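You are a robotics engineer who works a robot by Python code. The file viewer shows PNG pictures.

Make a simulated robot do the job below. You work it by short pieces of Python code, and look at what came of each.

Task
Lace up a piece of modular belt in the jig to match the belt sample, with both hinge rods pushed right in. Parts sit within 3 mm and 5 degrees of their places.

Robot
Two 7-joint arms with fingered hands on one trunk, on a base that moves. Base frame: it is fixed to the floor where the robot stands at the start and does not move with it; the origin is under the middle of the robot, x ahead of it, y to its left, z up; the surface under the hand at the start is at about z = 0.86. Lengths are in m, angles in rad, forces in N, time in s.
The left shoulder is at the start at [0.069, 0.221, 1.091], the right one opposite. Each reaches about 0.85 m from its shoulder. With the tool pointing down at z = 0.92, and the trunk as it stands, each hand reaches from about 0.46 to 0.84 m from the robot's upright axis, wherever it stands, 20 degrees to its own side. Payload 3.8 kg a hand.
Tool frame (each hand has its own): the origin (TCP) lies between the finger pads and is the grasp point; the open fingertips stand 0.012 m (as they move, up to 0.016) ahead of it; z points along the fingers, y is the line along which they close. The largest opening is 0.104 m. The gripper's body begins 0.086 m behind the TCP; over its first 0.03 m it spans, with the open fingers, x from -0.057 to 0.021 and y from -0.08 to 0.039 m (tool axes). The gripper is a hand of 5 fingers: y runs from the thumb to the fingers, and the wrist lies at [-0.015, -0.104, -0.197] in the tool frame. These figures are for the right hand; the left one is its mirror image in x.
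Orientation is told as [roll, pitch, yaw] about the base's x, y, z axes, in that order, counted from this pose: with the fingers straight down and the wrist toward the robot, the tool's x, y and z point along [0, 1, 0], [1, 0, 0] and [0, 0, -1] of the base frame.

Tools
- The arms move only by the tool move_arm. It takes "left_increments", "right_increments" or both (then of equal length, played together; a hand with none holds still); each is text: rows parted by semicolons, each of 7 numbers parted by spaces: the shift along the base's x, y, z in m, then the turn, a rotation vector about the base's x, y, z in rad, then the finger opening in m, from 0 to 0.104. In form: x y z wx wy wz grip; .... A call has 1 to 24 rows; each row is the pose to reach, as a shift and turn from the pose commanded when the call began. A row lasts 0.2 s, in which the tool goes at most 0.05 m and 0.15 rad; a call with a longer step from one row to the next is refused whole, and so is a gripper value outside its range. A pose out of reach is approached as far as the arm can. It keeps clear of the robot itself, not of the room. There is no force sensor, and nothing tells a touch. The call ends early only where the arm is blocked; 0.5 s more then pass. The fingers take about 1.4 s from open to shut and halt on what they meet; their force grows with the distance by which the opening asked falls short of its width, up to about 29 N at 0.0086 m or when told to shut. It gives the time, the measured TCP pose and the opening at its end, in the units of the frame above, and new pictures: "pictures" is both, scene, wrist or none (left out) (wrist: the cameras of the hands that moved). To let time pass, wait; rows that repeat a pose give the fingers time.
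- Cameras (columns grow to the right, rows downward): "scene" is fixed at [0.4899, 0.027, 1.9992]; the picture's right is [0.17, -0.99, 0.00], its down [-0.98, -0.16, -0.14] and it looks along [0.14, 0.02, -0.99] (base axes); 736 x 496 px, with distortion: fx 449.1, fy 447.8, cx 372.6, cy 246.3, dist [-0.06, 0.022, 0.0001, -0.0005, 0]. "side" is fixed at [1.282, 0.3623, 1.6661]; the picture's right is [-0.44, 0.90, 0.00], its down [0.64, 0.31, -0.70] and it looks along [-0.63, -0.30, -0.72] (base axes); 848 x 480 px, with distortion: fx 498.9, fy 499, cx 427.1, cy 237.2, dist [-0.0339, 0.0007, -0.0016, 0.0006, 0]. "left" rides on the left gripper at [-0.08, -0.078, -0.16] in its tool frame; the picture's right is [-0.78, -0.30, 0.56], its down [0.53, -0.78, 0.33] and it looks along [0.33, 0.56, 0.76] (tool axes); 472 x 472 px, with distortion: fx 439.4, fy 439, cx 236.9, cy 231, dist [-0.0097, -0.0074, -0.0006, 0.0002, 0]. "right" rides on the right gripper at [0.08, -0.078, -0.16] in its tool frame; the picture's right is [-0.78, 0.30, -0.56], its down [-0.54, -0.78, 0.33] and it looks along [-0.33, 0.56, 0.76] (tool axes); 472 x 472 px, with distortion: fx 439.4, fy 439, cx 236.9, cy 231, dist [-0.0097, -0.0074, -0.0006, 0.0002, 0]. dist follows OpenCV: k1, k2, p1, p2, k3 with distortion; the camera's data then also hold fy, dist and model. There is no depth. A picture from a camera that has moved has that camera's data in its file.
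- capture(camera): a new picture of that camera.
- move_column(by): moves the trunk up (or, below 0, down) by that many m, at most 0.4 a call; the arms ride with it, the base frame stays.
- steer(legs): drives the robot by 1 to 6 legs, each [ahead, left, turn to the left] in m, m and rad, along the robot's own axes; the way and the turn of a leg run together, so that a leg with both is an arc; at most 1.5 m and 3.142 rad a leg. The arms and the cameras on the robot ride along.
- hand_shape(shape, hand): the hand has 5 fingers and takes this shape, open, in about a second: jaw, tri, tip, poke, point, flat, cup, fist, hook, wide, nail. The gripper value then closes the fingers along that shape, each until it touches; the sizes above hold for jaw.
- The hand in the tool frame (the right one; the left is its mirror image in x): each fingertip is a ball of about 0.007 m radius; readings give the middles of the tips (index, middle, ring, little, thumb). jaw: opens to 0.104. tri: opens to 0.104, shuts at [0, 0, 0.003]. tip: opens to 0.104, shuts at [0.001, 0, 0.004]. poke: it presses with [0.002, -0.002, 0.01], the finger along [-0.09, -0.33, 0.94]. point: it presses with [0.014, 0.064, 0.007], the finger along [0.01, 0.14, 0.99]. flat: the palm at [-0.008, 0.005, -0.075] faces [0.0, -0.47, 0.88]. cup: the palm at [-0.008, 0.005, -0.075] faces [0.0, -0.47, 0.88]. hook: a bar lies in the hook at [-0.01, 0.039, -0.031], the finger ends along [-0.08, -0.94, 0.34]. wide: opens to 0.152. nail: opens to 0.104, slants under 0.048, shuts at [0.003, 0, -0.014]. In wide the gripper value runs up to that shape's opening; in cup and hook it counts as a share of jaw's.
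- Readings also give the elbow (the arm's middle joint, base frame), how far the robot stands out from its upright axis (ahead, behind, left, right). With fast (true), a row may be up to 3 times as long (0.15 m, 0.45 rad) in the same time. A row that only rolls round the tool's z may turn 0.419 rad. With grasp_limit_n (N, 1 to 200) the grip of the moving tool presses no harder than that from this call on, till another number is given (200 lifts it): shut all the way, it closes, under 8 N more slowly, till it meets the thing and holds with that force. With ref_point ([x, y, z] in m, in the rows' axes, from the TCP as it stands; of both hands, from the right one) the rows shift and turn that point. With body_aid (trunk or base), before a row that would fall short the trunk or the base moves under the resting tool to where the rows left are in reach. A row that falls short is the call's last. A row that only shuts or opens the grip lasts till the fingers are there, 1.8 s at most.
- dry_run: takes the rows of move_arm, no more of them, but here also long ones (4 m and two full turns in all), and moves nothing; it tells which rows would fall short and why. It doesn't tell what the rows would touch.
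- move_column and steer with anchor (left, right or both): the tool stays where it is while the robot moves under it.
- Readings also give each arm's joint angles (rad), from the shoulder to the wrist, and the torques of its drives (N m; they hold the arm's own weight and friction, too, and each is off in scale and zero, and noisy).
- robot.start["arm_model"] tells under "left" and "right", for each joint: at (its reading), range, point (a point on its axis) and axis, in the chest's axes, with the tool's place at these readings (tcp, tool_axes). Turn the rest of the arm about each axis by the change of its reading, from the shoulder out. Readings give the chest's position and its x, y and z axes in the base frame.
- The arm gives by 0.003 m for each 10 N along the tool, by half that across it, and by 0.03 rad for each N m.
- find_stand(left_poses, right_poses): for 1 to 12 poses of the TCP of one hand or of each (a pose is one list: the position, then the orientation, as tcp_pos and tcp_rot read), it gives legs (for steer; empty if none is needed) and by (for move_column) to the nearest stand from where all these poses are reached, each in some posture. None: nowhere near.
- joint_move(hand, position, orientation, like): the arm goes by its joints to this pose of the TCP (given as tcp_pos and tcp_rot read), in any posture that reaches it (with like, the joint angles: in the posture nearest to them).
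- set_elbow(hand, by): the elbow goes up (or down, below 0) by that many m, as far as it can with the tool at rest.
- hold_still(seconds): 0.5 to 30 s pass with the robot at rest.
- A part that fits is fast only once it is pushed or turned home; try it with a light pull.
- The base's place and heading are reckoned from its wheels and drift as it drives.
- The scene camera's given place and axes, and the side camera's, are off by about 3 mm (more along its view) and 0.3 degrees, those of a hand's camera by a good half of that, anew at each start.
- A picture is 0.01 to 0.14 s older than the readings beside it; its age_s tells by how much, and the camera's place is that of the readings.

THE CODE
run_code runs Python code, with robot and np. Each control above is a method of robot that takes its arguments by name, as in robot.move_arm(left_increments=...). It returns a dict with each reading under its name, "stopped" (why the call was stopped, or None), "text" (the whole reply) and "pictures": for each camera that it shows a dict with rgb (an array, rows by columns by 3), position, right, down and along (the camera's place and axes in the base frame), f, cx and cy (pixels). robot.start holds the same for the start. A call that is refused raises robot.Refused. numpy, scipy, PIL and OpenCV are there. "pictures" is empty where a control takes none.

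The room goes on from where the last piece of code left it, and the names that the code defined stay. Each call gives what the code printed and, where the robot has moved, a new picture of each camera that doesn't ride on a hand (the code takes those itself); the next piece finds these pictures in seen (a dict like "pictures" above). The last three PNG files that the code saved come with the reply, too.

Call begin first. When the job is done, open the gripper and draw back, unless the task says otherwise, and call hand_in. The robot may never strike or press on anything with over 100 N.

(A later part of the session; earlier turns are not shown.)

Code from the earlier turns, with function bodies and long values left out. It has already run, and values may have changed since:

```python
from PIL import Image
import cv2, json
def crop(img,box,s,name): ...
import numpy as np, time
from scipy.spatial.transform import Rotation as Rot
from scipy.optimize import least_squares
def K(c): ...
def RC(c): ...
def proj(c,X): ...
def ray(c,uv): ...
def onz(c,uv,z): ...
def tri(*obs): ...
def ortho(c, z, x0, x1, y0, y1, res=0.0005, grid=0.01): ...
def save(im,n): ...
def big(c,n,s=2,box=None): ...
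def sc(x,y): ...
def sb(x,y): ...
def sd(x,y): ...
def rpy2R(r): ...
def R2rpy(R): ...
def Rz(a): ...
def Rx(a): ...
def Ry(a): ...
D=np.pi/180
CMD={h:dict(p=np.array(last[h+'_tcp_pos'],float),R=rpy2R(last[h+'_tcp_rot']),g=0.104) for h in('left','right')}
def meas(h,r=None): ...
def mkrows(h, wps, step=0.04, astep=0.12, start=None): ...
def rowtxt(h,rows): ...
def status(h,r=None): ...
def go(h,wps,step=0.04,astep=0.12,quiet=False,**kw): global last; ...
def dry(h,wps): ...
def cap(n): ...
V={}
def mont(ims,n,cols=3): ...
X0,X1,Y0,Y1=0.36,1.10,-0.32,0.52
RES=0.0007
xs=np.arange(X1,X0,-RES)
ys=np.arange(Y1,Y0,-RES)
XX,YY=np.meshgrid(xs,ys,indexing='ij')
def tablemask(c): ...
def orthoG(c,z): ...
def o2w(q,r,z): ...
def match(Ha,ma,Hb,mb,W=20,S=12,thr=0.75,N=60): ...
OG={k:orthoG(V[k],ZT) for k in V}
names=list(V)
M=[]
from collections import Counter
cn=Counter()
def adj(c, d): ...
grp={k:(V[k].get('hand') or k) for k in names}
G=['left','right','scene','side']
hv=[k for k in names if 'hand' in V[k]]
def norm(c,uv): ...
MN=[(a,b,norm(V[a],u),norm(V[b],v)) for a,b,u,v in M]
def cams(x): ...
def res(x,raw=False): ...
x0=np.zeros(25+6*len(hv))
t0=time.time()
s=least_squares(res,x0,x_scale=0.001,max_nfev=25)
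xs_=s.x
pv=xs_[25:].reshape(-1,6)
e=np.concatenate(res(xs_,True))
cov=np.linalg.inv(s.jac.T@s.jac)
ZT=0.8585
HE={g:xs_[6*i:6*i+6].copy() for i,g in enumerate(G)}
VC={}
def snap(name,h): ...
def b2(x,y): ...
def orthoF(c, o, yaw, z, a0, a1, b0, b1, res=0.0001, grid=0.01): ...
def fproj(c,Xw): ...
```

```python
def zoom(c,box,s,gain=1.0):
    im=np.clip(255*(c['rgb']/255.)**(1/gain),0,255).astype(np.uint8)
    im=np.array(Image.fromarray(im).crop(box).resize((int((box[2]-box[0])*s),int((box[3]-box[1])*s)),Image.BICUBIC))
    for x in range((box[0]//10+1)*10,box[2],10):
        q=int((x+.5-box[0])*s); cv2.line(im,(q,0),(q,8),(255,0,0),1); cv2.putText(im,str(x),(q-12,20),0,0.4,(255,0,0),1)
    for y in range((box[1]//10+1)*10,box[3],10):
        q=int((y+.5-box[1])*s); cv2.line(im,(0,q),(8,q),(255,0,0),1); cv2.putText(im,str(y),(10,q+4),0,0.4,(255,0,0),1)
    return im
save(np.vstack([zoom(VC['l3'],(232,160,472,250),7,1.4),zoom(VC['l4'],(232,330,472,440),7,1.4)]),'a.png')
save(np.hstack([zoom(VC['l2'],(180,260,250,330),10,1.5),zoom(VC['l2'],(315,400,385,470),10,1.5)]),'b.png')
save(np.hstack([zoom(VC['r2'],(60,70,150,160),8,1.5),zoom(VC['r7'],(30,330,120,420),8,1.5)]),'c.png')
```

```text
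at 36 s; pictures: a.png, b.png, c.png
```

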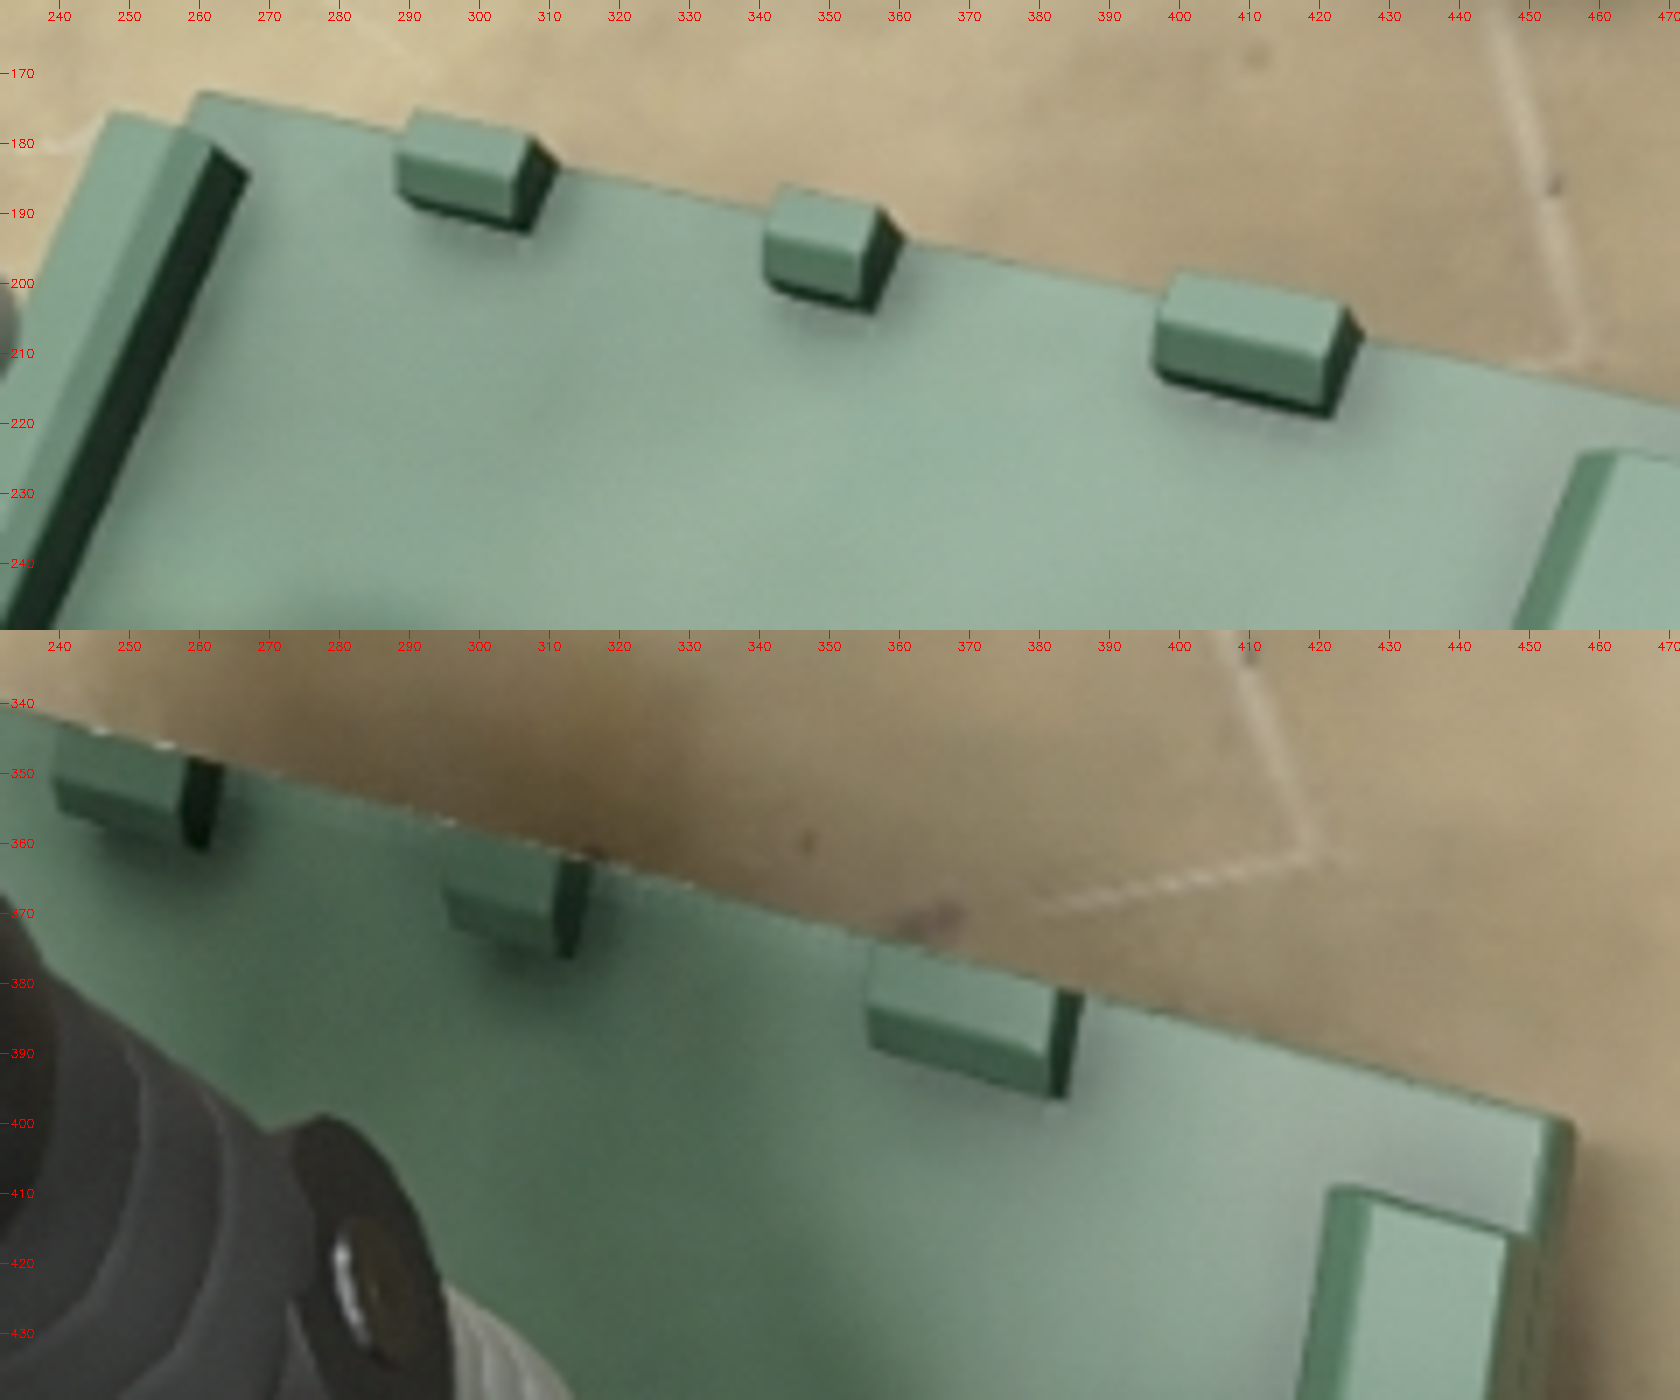

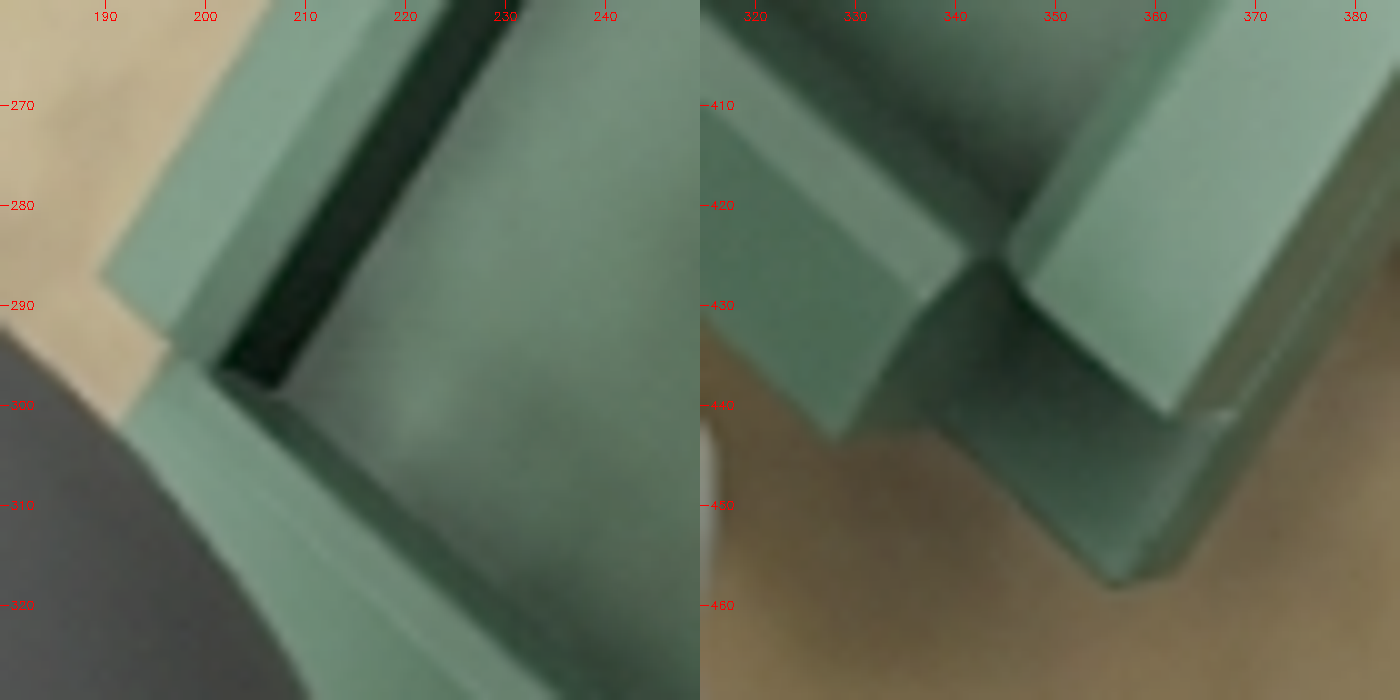

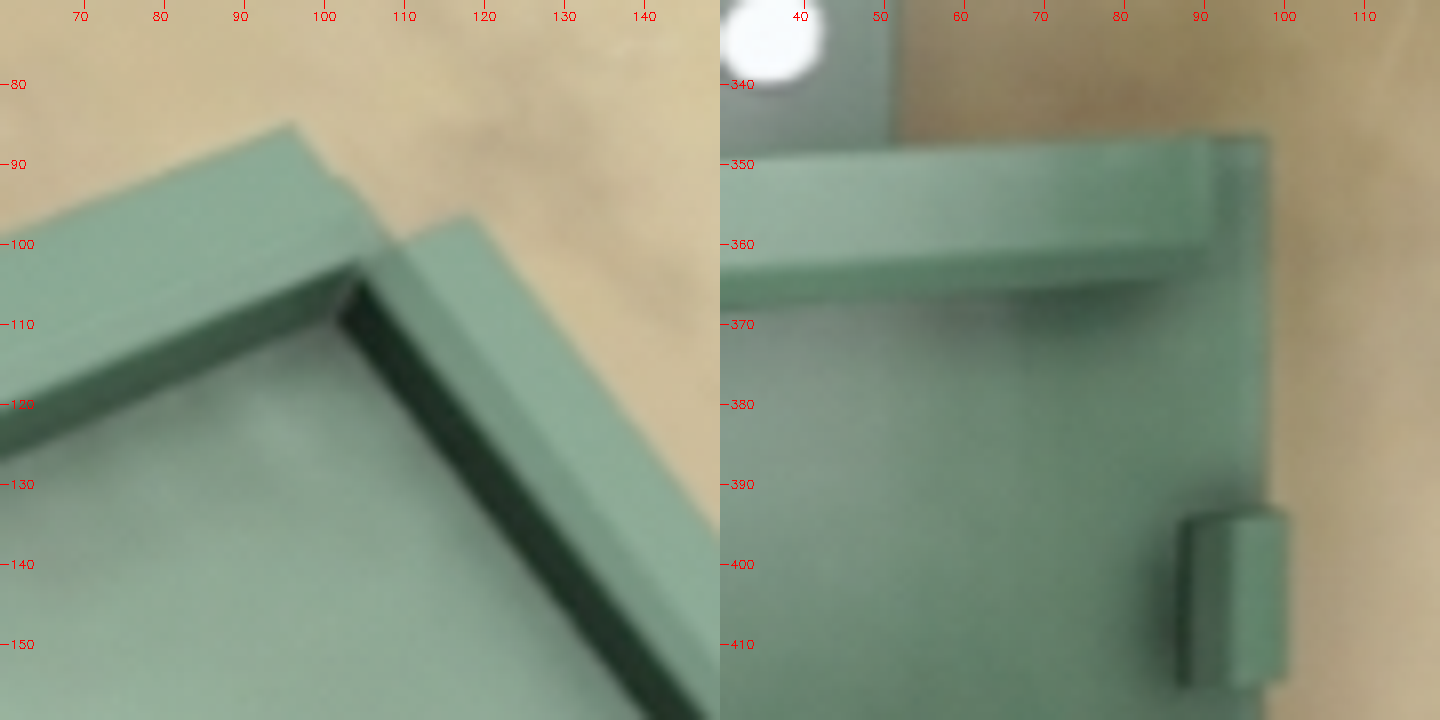

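```python
pts={}
pts['floorFL']=tri((VC['l2'],(206.7,298.2)),(VC['r2'],(101.3,109.3)),(VC['l1'],b2(467,529)))
pts['plateFR']=tri((VC['l3'],(260,172.5)),(VC['r7'],(98,346.3)),(VC['l1'],b2(807,183)))
pts['rimFL outer top']=tri((VC['l2'],(189.5,287)),(VC['r2'],(118,96)),(VC['l1'],b2(447,508)))
pts['rimNR outer top']=tri((VC['l4'],(446.7,416.2)),(VC['r1'],(113.5,377.5)))
pts['rimNL outer top']=tri((VC['l2'],(361.5,441)),(VC['l1'],b2(631,801)))
pts['plateNR']=tri((VC['l4'],(452,399)),(VC['r1'],(123,377)))
pts['stop3 top near inner']=tri((VC['l3'],(420.5,211)),(VC['l4'],(381,390)))
pts['stop3 floor near inner']=tri((VC['l3'],(422,219.3)),(VC['l4'],(384,396.5)))
pts['stop2 floor near inner']=tri((VC['l3'],(356.3,204.5)),(VC['l4'],(313.5,376.3)))
pts['stop1 floor near inner']=tri((VC['l3'],(307.3,193)),(VC['l4'],(261,361)),(VC['r7'],(86.7,415.5)))
for k,v in pts.items(): print(k,v)
d=pts['stop1 floor near inner'][0]-pts['stop3 floor near inner'][0]; print(np.arctan2(d[1],d[0])/D)
d=pts['rimFL outer top'][0]-pts['rimNL outer top'][0]; print(np.arctan2(d[1],d[0])/D)
Rj=Rz(11.7*D)
for k,v in pts.items(): print(k,np.round(Rj.T@(v[0]-np.array([0.51,0.19,0.8585]))*1000,1))
```

```text
floorFL (array([0.5549, 0.2983, 0.8963]), [array([ 0.1, -0.1]), array([ 0.8, -0.1]), array([0.1, 0.6])])
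plateFR (array([0.6072, 0.0922, 0.8973]), [array([0.5, 0. ]), array([-0.1,  0.1]), array([-0.4, -0.3])])
rimFL outer top (array([0.5627, 0.2984, 0.9103]), [array([ 0.5, -0.2]), array([0.1, 0.6]), array([-0.9,  0.1])])
rimNR outer top (array([0.4568, 0.0693, 0.8984]), [array([0., 0.]), array([ 0., -0.])])
rimNL outer top (array([0.415 , 0.271 , 0.8991]), [array([0. , 0.1]), array([-0. , -0.1])])
plateNR (array([0.4602, 0.0619, 0.8936]), [array([-5.1, -0.5]), array([-1.1,  3.2])])
stop3 top near inner (array([0.4873, 0.0719, 0.9043]), [array([0.1, 0. ]), array([-0.1, -0. ])])
stop3 floor near inner (array([0.4861, 0.0746, 0.8992]), [array([-0., -0.]), array([0., 0.])])
stop2 floor near inner (array([0.5258, 0.0829, 0.8985]), [array([0.1, 0. ]), array([-0.1, -0. ])])
stop1 floor near inner (array([0.5609, 0.0903, 0.8988]), [array([0.1, 0. ]), array([-0.1,  0.1]), array([ 0.1, -0.1])])
11.859925793128673
10.494028562019894
floorFL [66.  97.  37.8]
plateFR [  75.4 -115.5   38.8]
rimFL outer top [73.6 95.4 51.8]
rimNR outer top [ -76.5 -107.4   39.9]
rimNL outer top [-76.6  98.6  40.6]
plateNR [ -74.7 -115.3   35.1]
stop3 top near inner [ -46.2 -111.1   45.8]
stop3 floor near inner [ -46.8 -108.2   40.7]
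stop2 floor near inner [  -6.3 -108.1   40. ]
stop1 floor near inner [  29.7 -108.    40.3]
at 36 s; pictures: none, as the robot has not moved
```

```python
# prism parts: (profile Nx2 in (u,z), axis 'b' or 'a', lo, hi)
def prism(prof,ax,lo,hi,skip=()):
    prof=np.array(prof,float)
    A=0.5*np.sum(prof[:,0]*np.roll(prof[:,1],-1)-np.roll(prof[:,0],-1)*prof[:,1])
    n=len(prof); t=np.roll(prof,-1,0)-prof; nn=np.c_[t[:,1],-t[:,0]]*np.sign(A); nn/=np.linalg.norm(nn,axis=1)[:,None]
    def to3(u,w,z): return np.c_[u,w,z] if ax=='b' else np.c_[w,u,z]
    v0=to3(prof[:,0],np.full(n,lo),prof[:,1]); v1=to3(prof[:,0],np.full(n,hi),prof[:,1])
    N=np.vstack([to3(nn[:,0],np.zeros(n),nn[:,1]),to3([0,0],[-1,1],[0,0])])
    d=np.r_[(N[:n]*v0).sum(1),-lo,hi]
    E=[]
    for i in range(n):
        j=(i+1)%n
        E.append((v0[i],v1[i],(i-1)%n,i,nn[i-1]@nn[i]<0.9)); E.append((v0[i],v0[j],i,n,True)); E.append((v1[i],v1[j],i,n+1,True))
    return dict(N=N,d=d,P0=np.array([e[0] for e in E]),P1=np.array([e[1] for e in E]),f0=np.array([e[2] for e in E]),f1=np.array([e[3] for e in E]),sharp=np.array([e[4] for e in E]))
def box(a0,a1,b0,b1,z0,z1): return prism([(a0,z0),(a1,z0),(a1,z1),(a0,z1)],'b',b0,b1)
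MP=dict(L=0.0998,sp=0.01075,T=0.014,kw=0.0113,hp=0.019,ft=0.0025,fh=0.044,slot=0.0125)
def module(kind,m=None):
    m=m or MP; n=2 if kind=='g' else 4; s=m['slot']; L=2*n*s-(0.1-m['L']); r=m['T']/2
    parts=[box(-m['sp'],m['sp'],-L/2,L/2,0,m['T'])]
    th=np.linspace(-np.pi/2,np.pi/2,13)
    for sg in(1,-1):
        prof=[(sg*m['sp'],0)]+[(sg*(m['hp']+r*np.cos(t)),r+r*np.sin(t)) for t in th]+[(sg*m['sp'],m['T'])]
        for i in range(n):
            bc=sg*(-n*s+s/2+2*s*i); parts.append(prism(prof,'b',bc-m['kw']/2,bc+m['kw']/2))
    if kind=='w': parts.append(box(-m['ft'],m['ft'],-L/2+0.0005,L/2-0.0005,m['T'],m['fh']))
    return parts
JP=dict(hd=0.066,hw=0.1025,rh=0.010,ch=0.003,cv=0.003,rw=0.012,pr=0.110,pt=0.006,sh=0.005,rl=0.1015,rr=0.1015,hwr=0.1025,lh=0.011,s1=0.031,s2=0.045,s3=0.005,sv=0.002,pd=0.078)
def jig(j=None):
    j=j or JP; hd,hw,rh,ch,rw=j['hd'],j['hw'],j['rh'],j['ch'],j['rw']; parts=[]
    parts.append(box(-j['pd'],j['pd'],-j['pr'],hw+rw,-j['pt'],0))
    for sg in(1,-1): parts.append(prism([(sg*hd,0),(sg*(hd+rw),0),(sg*(hd+rw),rh),(sg*(hd+ch),rh),(sg*hd,rh-j['cv'])],'b',-j['rr'],j['rl']))
    parts.append(prism([(hw,0),(hw+rw,0),(hw+rw,j['lh']),(hw+ch,j['lh']),(hw,j['lh']-j['cv'])],'a',-hd+0.001,hd-0.001))
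    for a0,a1 in[(j['s1'],j['s2']),(-j['s3'],j['s3']),(-j['s2'],-j['s1'])]:
        parts.append(prism([(-j['hwr'],0),(-j['pr'],0),(-j['pr'],j['sh']),(-j['hwr']-ch,j['sh']),(-j['hwr'],j['sv'])],'a',a0,a1))
    return parts
def occluded(parts,X,C,eps=0.0002):
    Dv=C-X; Dv=Dv/np.linalg.norm(Dv,axis=1)[:,None]; occ=np.zeros(len(X),bool)
    for p in parts:
        num=(p['d']-eps)[None]-X@p['N'].T; den=Dv@p['N'].T
        with np.errstate(all='ignore'): t=num/den
        tin=np.where(den<-1e-9,t,-np.inf).max(1); tout=np.where(den>1e-9,t,np.inf).min(1)
        par=((np.abs(den)<=1e-9)&(num<0)).any(1)
        occ|=(np.maximum(tin,0)<tout)&~par
    return occ
def inside(p,X,e): return ((X@p['N'].T-p['d'])<e).all(1)
def samples(parts,C,ds=0.002):
    # returns ids (part,edge,t) of visible edge points
    out=[]
    for ip,p in enumerate(parts):
        fr=(p['N']@C-p['d'])>0; a,b=fr[p['f0']],fr[p['f1']]
        for ie in np.where((a!=b)|(a&b&p['sharp']))[0]:
            L=np.linalg.norm(p['P1'][ie]-p['P0'][ie]); n=max(1,int(L/ds))
            for t in (np.arange(n)+.5)/n: out.append((ip,ie,t))
    ids=np.array(out); X,T=evalids(parts,ids); ok=~occluded(parts,X,C)
    # drop seams between coplanar faces
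    for ip,p in enumerate(parts):
        ins=inside(p,X,1e-5)&(ids[:,0]!=ip)
        for k in np.where(ins&ok)[0]:
            q=parts[int(ids[k,0])]; ie=int(ids[k,1]); on=np.abs(p['N']@X[k]-p['d'])<1e-5
            if any((p['N'][on]@q['N'][f]>0.99).any() for f in(q['f0'][ie],q['f1'][ie])) and (np.abs(p['N'][on]@T[k])<1e-3).all(): ok[k]=False
    return ids[ok]
def evalids(parts,ids):
    off=np.cumsum([0]+[len(p['P0']) for p in parts]); P0=np.vstack([p['P0'] for p in parts]); P1=np.vstack([p['P1'] for p in parts])
    k=off[ids[:,0].astype(int)]+ids[:,1].astype(int); T=P1[k]-P0[k]
    return P0[k]+T*ids[:,2:3],T/np.linalg.norm(T,axis=1)[:,None]
from scipy.ndimage import map_coordinates
def labim(c):
    if '_lab' not in c:
        c['_lab']=cv2.GaussianBlur(cv2.cvtColor(c['rgb'].astype(np.float32)/255,cv2.COLOR_RGB2Lab),(0,0),0.6)
    return c['_lab']
def search(c,uv,nn,rng,gmin=1.2):
    s=np.arange(-rng-0.5,rng+0.51,0.25); pp=uv[:,None]+nn[:,None]*s[None,:,None]; L=labim(c)
    tt=np.c_[-nn[:,1],nn[:,0]]
    pr=0
    for o in(-0.7,0,0.7):
        q=pp+tt[:,None]*o
        pr=pr+np.stack([map_coordinates(L[...,k],[q[...,1],q[...,0]],order=1,mode='nearest') for k in range(3)],-1)/3
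    g=np.linalg.norm(pr[:,4:]-pr[:,:-4],axis=-1); s=s[2:-2]
    pk=np.zeros_like(g,bool); pk[:,1:-1]=(g[:,1:-1]>=g[:,:-2])&(g[:,1:-1]>=g[:,2:])
    sc_=np.where(pk,np.sqrt(g)*np.exp(-0.5*(s/(rng*0.8))**2),0); k=sc_.argmax(1); i=np.arange(len(k)); gk=g[i,k]
    w=np.where(np.abs(s[None]-s[k][:,None])<=0.76,np.maximum(g-0.6*gk[:,None],0),0); sk=(w*s).sum(1)/(w.sum(1)+1e-9)
    ok=(sc_[i,k]>0)&(gk>gmin)
    return sk,ok,gk
def handmask(c): return c.get('mask')
def obs(c,parts,p,R,rng,ds=0.002,others=(),gmin=1.2):
    ids=samples(parts,R.T@(c['position']-p),ds); X,T=evalids(parts,ids); Xw=X@R.T+p
    ok=np.ones(len(X),bool)
    for op,pp_,RR in others: ok&=~occluded(op,(Xw-pp_)@RR,RR.T@(c['position']-pp_))
    uv=fproj(c,Xw); t=fproj(c,Xw+T@R.T*1e-4)-uv; tn=np.linalg.norm(t,axis=1); t/=tn[:,None]+1e-12; nn=np.c_[-t[:,1],t[:,0]]
    H,W=c['rgb'].shape[:2]; ok&=(uv[:,0]>3)&(uv[:,0]<W-4)&(uv[:,1]>3)&(uv[:,1]<H-4)&((Xw-c['position'])@RC(c)[2]>0.03)
    if c.get('mask') is not None:
        ok&=~c['mask'][np.clip(uv[:,1].astype(int),0,H-1),np.clip(uv[:,0].astype(int),0,W-1)]
    ids,uv,nn=ids[ok],uv[ok],nn[ok]
    if len(ids)==0: return ids,uv,nn,np.zeros(0)
    s,ok,g=search(c,uv,nn,rng,gmin)
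    return ids[ok],(uv+nn*s[:,None])[ok],nn[ok],np.minimum(g[ok]/5,1)**0.5
def draw(c,objs,box=None,s=3,gain=1.2,col=(255,0,0)):
    H,W=c['rgb'].shape[:2]; box=box or(0,0,W,H); box=tuple(int(v) for v in box); im=zoom(c,box,s,gain)
    for io,(parts,p,R) in enumerate(objs):
        ids=samples(parts,R.T@(c['position']-p),0.001); X,T=evalids(parts,ids); Xw=X@R.T+p; ok=np.ones(len(X),bool)
        for jo,(op,pp_,RR) in enumerate(objs):
            if jo!=io: ok&=~occluded(op,(Xw-pp_)@RR,RR.T@(c['position']-pp_))
        for u,v in fproj(c,Xw[ok]) if ok.any() else []:
            q,r=int((u+.5-box[0])*s),int((v+.5-box[1])*s)
            if 0<=q<im.shape[1]-1 and 0<=r<im.shape[0]-1: im[r:r+2,q:q+2]=col
    return im
# static hand masks for the open jaw
for h,pre in(('left','l'),('right','r')):
    st=np.stack([cv2.cvtColor(V[k]['rgb'],cv2.COLOR_RGB2Lab).astype(float) for k in names if grp[k]==h]); 
    tb=np.stack([(s_[...,2]>140)&(s_[...,1]>122) for s_ in st]).mean(0)
    m=cv2.dilate(cv2.morphologyEx((tb<0.05).astype(np.uint8),cv2.MORPH_OPEN,np.ones((7,7),np.uint8)),np.ones((9,9),np.uint8))>0
    for k in names:
        if grp[k]==h: VC[k]['mask']=m
jp=np.array([0.5105,0.1845,0.8985]); jyaw=11.8*D
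save(np.hstack([draw(VC['l2'],[(jig(),jp,Rz(jyaw))],s=2),draw(VC['l3'],[(jig(),jp,Rz(jyaw))],s=2)]),'a.png')
save(np.hstack([VC['l2']['mask'],VC['r1']['mask']]).astype(np.uint8)*255,'b.png')
```

```text
at 36 s; pictures: a.png, b.png
```

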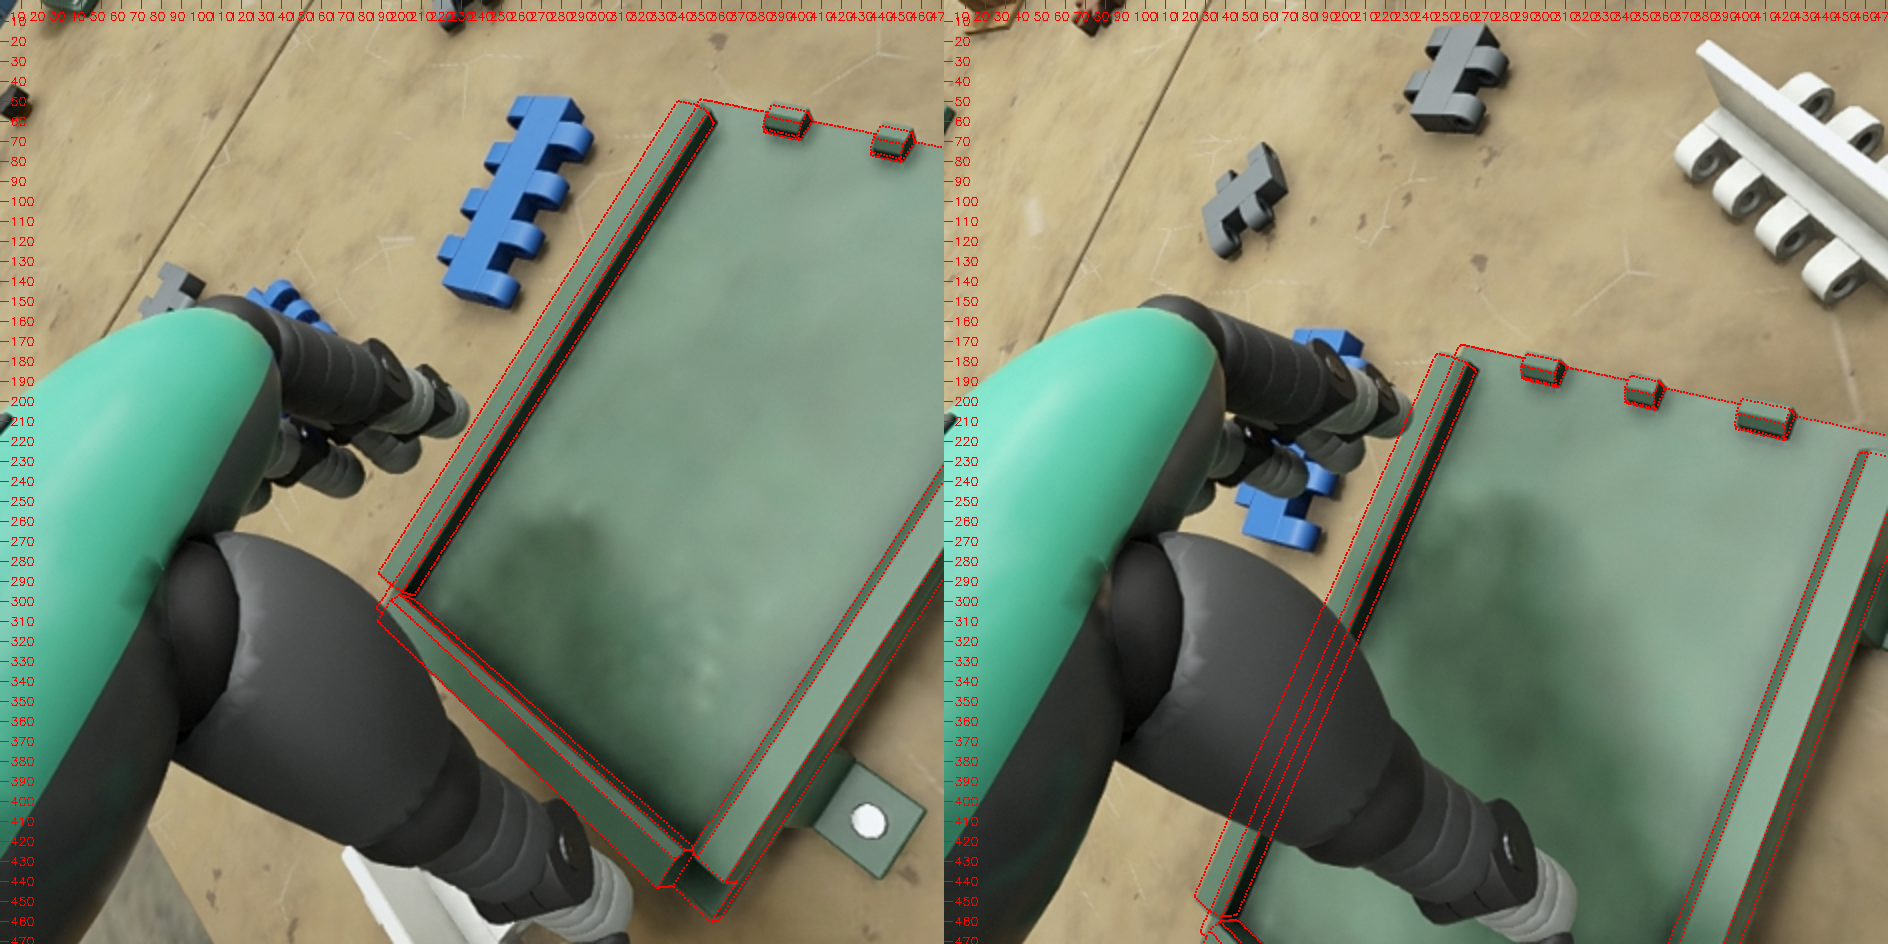

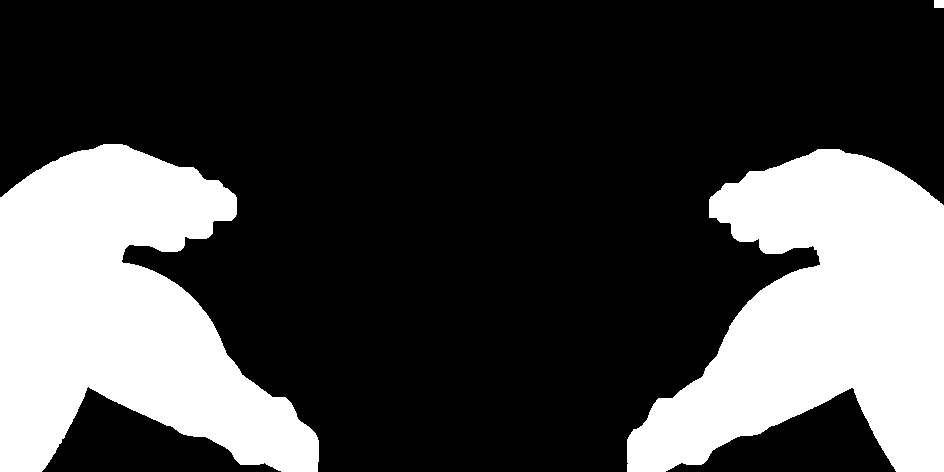

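```python
def fitshape(build,P0,keys,p,yaw,views,rngs=(3,2,1.5),ds=0.003,freez=True):
    x=np.r_[p,yaw,[P0[k] for k in keys]]; xi=x.copy()
    def unpack(x): 
        q=dict(P0); q.update(zip(keys,x[4:])); return build(q),x[:3],Rz(x[3]),q
    for rng in rngs:
        parts,pp,R,_=unpack(x); O=[(VC[k],)+obs(VC[k],parts,pp,R,rng,ds) for k in views]; O=[o for o in O if len(o[1])>5]
        def f(x):
            parts,pp,R,_=unpack(x)
            return np.concatenate([((fproj(c,evalids(parts,ids)[0]@R.T+pp)-uv)*nn).sum(1)*w for c,ids,uv,nn,w in O]+[(x[4:]-xi[4:])/0.002,[(x[2]-xi[2])/(0.01 if freez else 1e-5)]])
        s=least_squares(f,x,loss='cauchy',f_scale=0.4,x_scale=0.001,max_nfev=15); x=s.x
    return x[:3],x[3],unpack(x)[3],np.median(np.abs(s.fun)),len(s.fun)
jv=['l1','l2','l3','l4','l5','l9','l10','l11','r1','r2','r4','r7']
jp,jyaw,JP2,e,n=fitshape(jig,JP,[k for k in JP if k!='hwr']+['hwr'],jp,jyaw,jv)
print(jp,jyaw/D,e,n,{k:round(v*1000,1) for k,v in JP2.items()})
p,y,MP2,e,n=fitshape(lambda m:module('b',m),MP,['L','sp','T','kw','hp','slot'],np.array([0.6885,0.1578,ZT]),19.9*D,['l1','l2','l5','l6','l9','l10','l11','r1','r4','r6','r7'],freez=False)
print(p,y/D,e,n,{k:round(v*1000,2) for k,v in MP2.items()})
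save(np.hstack([draw(VC['l5'],[(module('b',MP2),p,Rz(y))],(260,180,420,380),5),draw(VC['l3'],[(jig(JP2),jp,Rz(jyaw))],(240,130,472,330),5)]),'a.png')
```

```text
[0.5095 0.1841 0.8988] 11.80461857384562 0.1931968934913274 4416 {'hd': np.float64(65.1), 'hw': np.float64(102.0), 'rh': np.float64(10.3), 'ch': np.float64(3.1), 'cv': np.float64(2.6), 'rw': np.float64(11.8), 'pr': np.float64(109.9), 'pt': np.float64(9.9), 'sh': np.float64(6.7), 'rl': np.float64(102.0), 'rr': np.float64(102.1), 'hwr': np.float64(102.2), 'lh': np.float64(13.3), 's1': np.float64(31.2), 's2': np.float64(45.0), 's3': np.float64(4.9), 'sv': np.float64(3.8), 'pd': np.float64(76.9)}
[0.6885 0.1579 0.8592] 19.99792068192131 0.20465603460819806 2771 {'L': np.float64(99.41), 'sp': np.float64(10.94), 'T': np.float64(13.92), 'kw': np.float64(11.49), 'hp': np.float64(19.17), 'ft': 2.5, 'fh': 44.0, 'slot': np.float64(12.69)}
at 36 s; pictures: a.png
```

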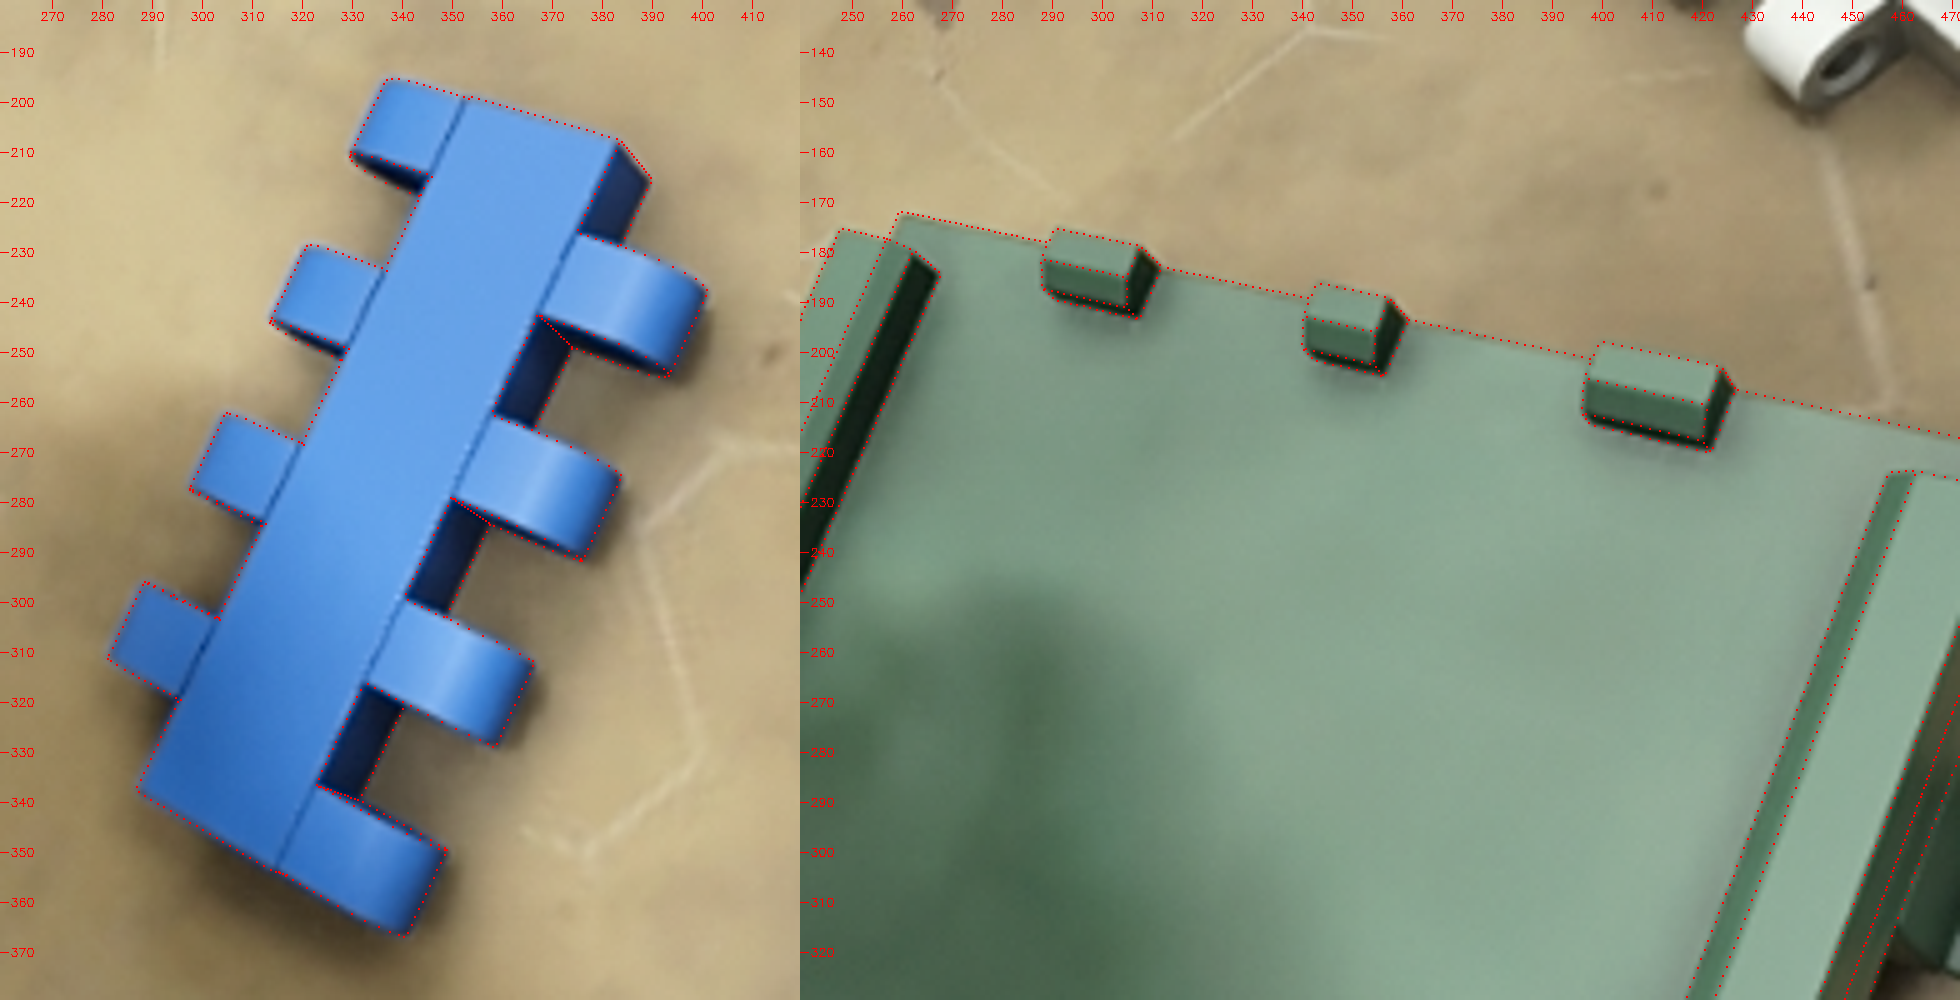

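```python
MP=dict(L=0.0994,sp=0.0109,T=0.014,kw=0.0115,hp=0.01905,ft=0.0025,fh=0.044,slot=0.0127)
JP=JP2; JIG=jig(JP); MOD={k:module(k) for k in 'gbw'}
Rj=Rz(jyaw)
def J(a,b,z=0): return jp+Rj@np.array([a,b,z])
def toJ(p): return Rj.T@(np.array(p)-jp)
def fitpose(parts,p,R,cs,dof='xyt',rngs=(5,3,2,1.5),ds=0.002,others=(),prior=(0.01,0.2),gmin=1.2):
    p=np.array(p,float); free=[i for i,k in enumerate('xyzrpt') if k in dof]; p0,R0_=p.copy(),R.copy(); x=np.zeros(6)
    def pose(v):
        x=np.zeros(6); x[free]=v; return p0+x[:3],Rot.from_rotvec(x[3:]).as_matrix()@R0_
    v=np.zeros(len(free)); sg=np.array([prior[0]]*3+[prior[1]]*3)[free]
    for rng in rngs:
        p,R=pose(v); O=[(c,)+obs(c,parts,p,R,rng,ds,others,gmin) for c in cs]; O=[(c,evalids(parts,ids)[0],uv,nn,w) for c,ids,uv,nn,w in O if len(ids)>3]
        def f(v):
            p,R=pose(v); return np.concatenate([((fproj(c,X@R.T+p)-uv)*nn).sum(1)*w for c,X,uv,nn,w in O]+[v/sg])
        s=least_squares(f,v,loss='cauchy',f_scale=0.25*rng,x_scale=sg,max_nfev=20); v=s.x
    p,R=pose(v); return p,R,(round(float(np.median(np.abs(s.fun))),2),len(s.fun),round(float((np.abs(s.fun)<0.5).mean()),2))
def yawof(R): return np.arctan2(R[1,0],R[0,0])
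init={'b1':(0.6885,0.1579,20),'b2':(0.749,0.293,90),'g1':(0.866,0.338,13),'g2':(0.783,0.458,-18),'g3':(0.831,0.075,-22),'g4':(0.733,-0.021,11),'w1':(0.540,-0.013,69),'w2':(0.450,0.360,97)}
OB={}
for k,(x,y,t) in init.items():
    p=np.array([x,y,ZT+0.0004]); R=Rz(t*D)
    p,R,e=fitpose(MOD[k[0]],p,R,[VC['scene'],VC['side']],rngs=(3,2,1.5))
    cs=[]
    for n in hv:
        u=fproj(VC[n],p)[0]
        if 10<u[0]<462 and 10<u[1]<462 and not VC[n]['mask'][int(u[1]),int(u[0])] and (p-VC[n]['position'])@RC(VC[n])[2]>0: cs.append(VC[n])
    p2,R2,e2=fitpose(MOD[k[0]],p,R,cs+[VC['scene'],VC['side']],dof='xyzt',rngs=(4,3,2,1.5))
    OB[k]=(p2,R2); print(k,p,round(yawof(R)/D,1),e,'|',p2,round(yawof(R2)/D,1),e2,len(cs))
save(draw(VC['scene'],[(MOD[k[0]],)+OB[k] for k in OB],(200,125,430,335),6,1.0),'a.png')
r=robot.hand_shape(shape='tip',hand='left'); last=r; print(r['text'])
```

```text
b1 [0.6884 0.1577 0.8589] 20.1 (0.19, 830, 0.95) | [0.6885 0.1579 0.8592] 20.0 (0.21, 4693, 0.91) 11
b2 [0.7499 0.2912 0.8589] 92.0 (0.18, 849, 0.9) | [0.75   0.2912 0.8591] 92.0 (0.19, 3929, 0.91) 9
g1 [0.869  0.3363 0.8589] 15.2 (0.22, 472, 0.79) | [0.869  0.3364 0.859 ] 15.3 (0.21, 2080, 0.86) 8
g2 [0.785  0.4599 0.8589] -15.0 (0.18, 476, 0.86) | [0.785  0.46   0.8591] -14.9 (0.16, 907, 0.89) 2
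g3 [0.8344 0.0717 0.8589] -30.6 (0.2, 468, 0.8) | [0.8345 0.0718 0.859 ] -30.4 (0.2, 2615, 0.87) 11
g4 [ 0.7355 -0.0256  0.8589] 10.2 (0.2, 467, 0.79) | [ 0.7354 -0.0255  0.859 ] 9.8 (0.18, 1700, 0.87) 6
w1 [ 0.5395 -0.0176  0.8589] 68.4 (0.24, 961, 0.83) | [ 0.5396 -0.0175  0.859 ] 67.9 (0.26, 3248, 0.79) 5
w2 [0.4509 0.3632 0.8589] 96.0 (0.27, 1002, 0.83) | [0.4509 0.3631 0.8591] 95.9 (0.26, 1261, 0.8) 1
time: 37.3
left_tcp_pos: [0.4995, 0.4523, 1.0805]
left_tcp_rot: [0.0, 0.004, 0.205]
left_opening: 0.0976
left_shape: tip
left_fingertips: [[0.0002, 0.0579, 0.0018], [0.0091, -0.0035, -0.0418], [0.0251, -0.007, -0.052], [0.0363, -0.0095, -0.0564], [-0.0001, -0.0584, 0.0021]]
left_joint angles: [1.56, 1.468, -0.806, 1.78, 1.363, -1.548, 0.452]
left_joint torques: [8.88, 1.62, 6.69, 0.06, -0.41, 0.69, 0.18]
left_elbow: [0.1206, 0.5083, 1.1072]
right_tcp_pos: [0.7553, -0.0793, 1.0758]
right_tcp_rot: [0.002, -0.302, -0.003]
right_opening: 0.1036
right_shape: jaw
right_fingertips: [[0.0062, 0.058, 0.0028], [-0.0111, 0.0589, 0.0045], [-0.0273, 0.0594, 0.0004], [-0.0428, 0.0572, -0.019], [-0.0001, -0.0596, 0.0008]]
right_joint angles: [1.977, 0.346, -1.485, 1.087, -2.143, 1.114, -2.292]
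right_joint torques: [19.2, 0.78, 5.65, -0.95, -0.98, -0.6, -0.12]
right_elbow: [0.3448, -0.2913, 1.1572]
trunk travel left (down, up): [-0.179, 0.277]
robot x, y, heading: [-0.0015, -0.0011, 0.006]
stands out: [0.825, 0.316, 0.571, 0.362]
chest position: [0.028, -0.0003, 1.1045]
chest axes: [[0.9798, 0.0, -0.2002], [0.0, 1.0, 0.0], [0.2002, 0.0, 0.9798]]
at 38 s; pictures: scene, side, a.png
```

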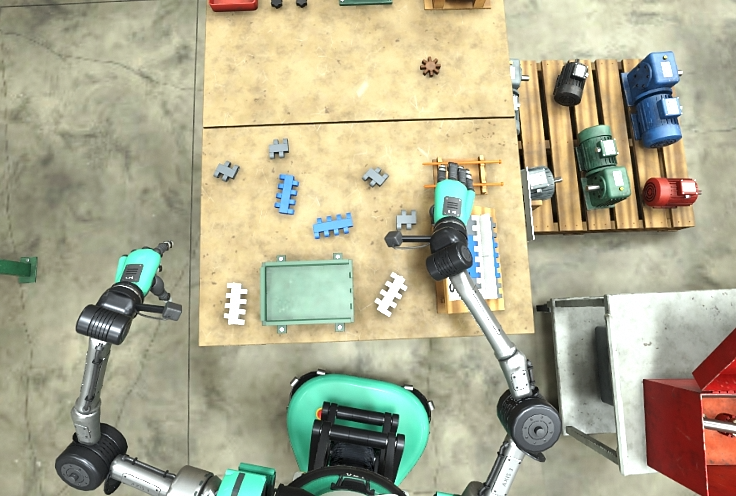

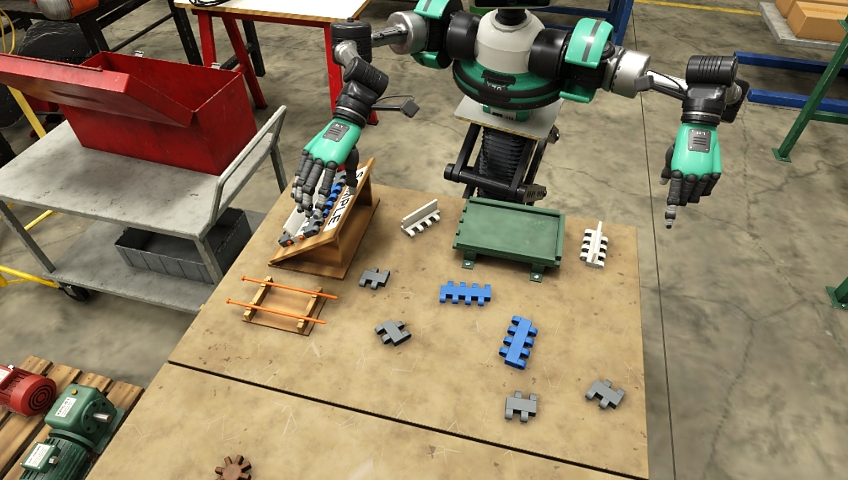

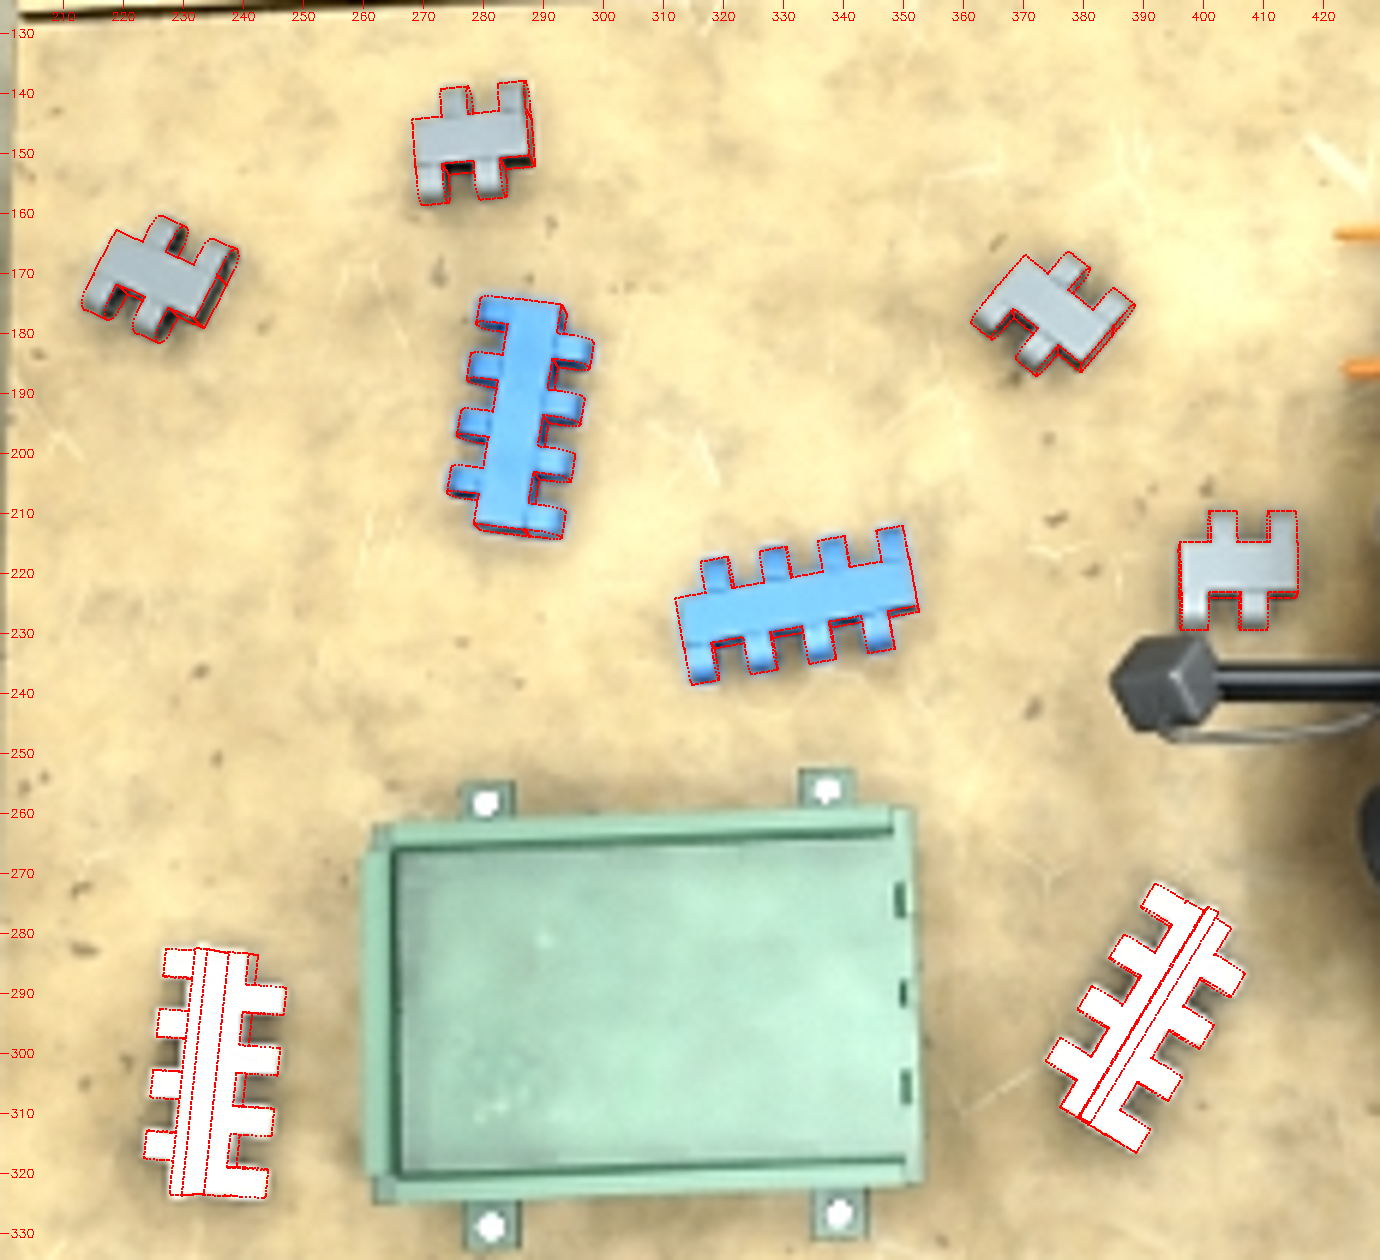

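```python
def grip(h,g,**kw): return go(h,[(None,None,g)],quiet=True,**kw)
def shape(h,s):
    global last
    last=robot.hand_shape(shape=s,hand=h); CMD[h]['g']=0.152 if s=='wide' else 0.104; return last
ims=[]
for g in(0.07,0.05,0.02,0.005,0.0):
    r=grip('left',g); print(g,r['left_opening'],r['left_fingertips'][0],r['left_fingertips'][4])
    if g in(0.05,0.0): ims.append(cap('left')['rgb'])
r=shape('left','wide'); print(r['left_opening'],r['left_fingertips']); 
for g in(0.125,0.10):
    r=grip('left',g); print(g,r['left_opening'],r['left_fingertips'])
ims.append(cap('left')['rgb'])
r=shape('left','tri'); print(r['left_opening'],r['left_fingertips']); 
for g in(0.05,0.005):
    r=grip('left',g); print(g,r['left_opening'],r['left_fingertips']); ims.append(cap('left')['rgb'])
r=shape('left','poke'); print(r['left_opening'],r['left_fingertips']); ims.append(cap('left')['rgb'])
r=shape('left','tip')
mont(ims,'a.png')
```

```text
0.07 0.0712 [-0.0004, 0.0419, 0.0038] [0.0005, -0.0435, 0.0028]
0.05 0.0471 [0.0008, 0.0317, 0.0037] [0.0, -0.0328, 0.003]
0.02 0.0178 [-0.001, 0.0151, 0.0041] [-0.0006, -0.0174, 0.0029]
0.005 0.006 [-0.0012, 0.0053, 0.0033] [-0.0007, -0.0079, 0.0025]
0.0 0.0 [-0.0014, 0.003, 0.0039] [0.0016, -0.0054, 0.0014]
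0.1459 [[-0.0046, 0.08, -0.0119], [0.0113, 0.0794, -0.0111], [0.0295, 0.0735, -0.0109], [0.0448, 0.0682, -0.0265], [0.0001, -0.0802, -0.0116]]
0.125 0.1241 [[-0.0059, 0.0661, -0.0014], [0.011, 0.068, -0.002], [0.0265, 0.0704, -0.0055], [0.043, 0.0671, -0.0259], [-0.0004, -0.0642, -0.0013]]
0.1 0.0942 [[-0.0063, 0.0549, 0.0044], [0.0115, 0.057, 0.0032], [0.0274, 0.0575, -0.0004], [0.0424, 0.0562, -0.0189], [0.0004, -0.0531, 0.0029]]
0.0969 [[-0.0085, 0.0586, 0.0028], [0.0088, 0.0594, 0.0041], [0.0254, -0.0066, -0.0522], [0.0361, -0.01, -0.0568], [0.0002, -0.06, 0.001]]
0.05 0.0485 [[-0.0089, 0.0319, 0.0037], [0.0088, 0.0314, 0.0035], [0.0252, -0.0066, -0.0559], [0.0365, -0.0074, -0.0616], [-0.0001, -0.0331, 0.0029]]
0.005 0.006 [[-0.0081, 0.0066, 0.003], [0.0089, 0.0069, 0.0023], [0.0247, -0.0069, -0.0558], [0.0365, -0.0074, -0.0616], [-0.001, -0.007, 0.0003]]
0.0 [[-0.0023, 0.0046, 0.0048], [0.009, -0.0038, -0.042], [0.0247, -0.0073, -0.0501], [0.0374, -0.0078, -0.0541], [-0.0113, -0.0002, -0.0373]]
at 57 s; pictures: scene, side, a.png
```

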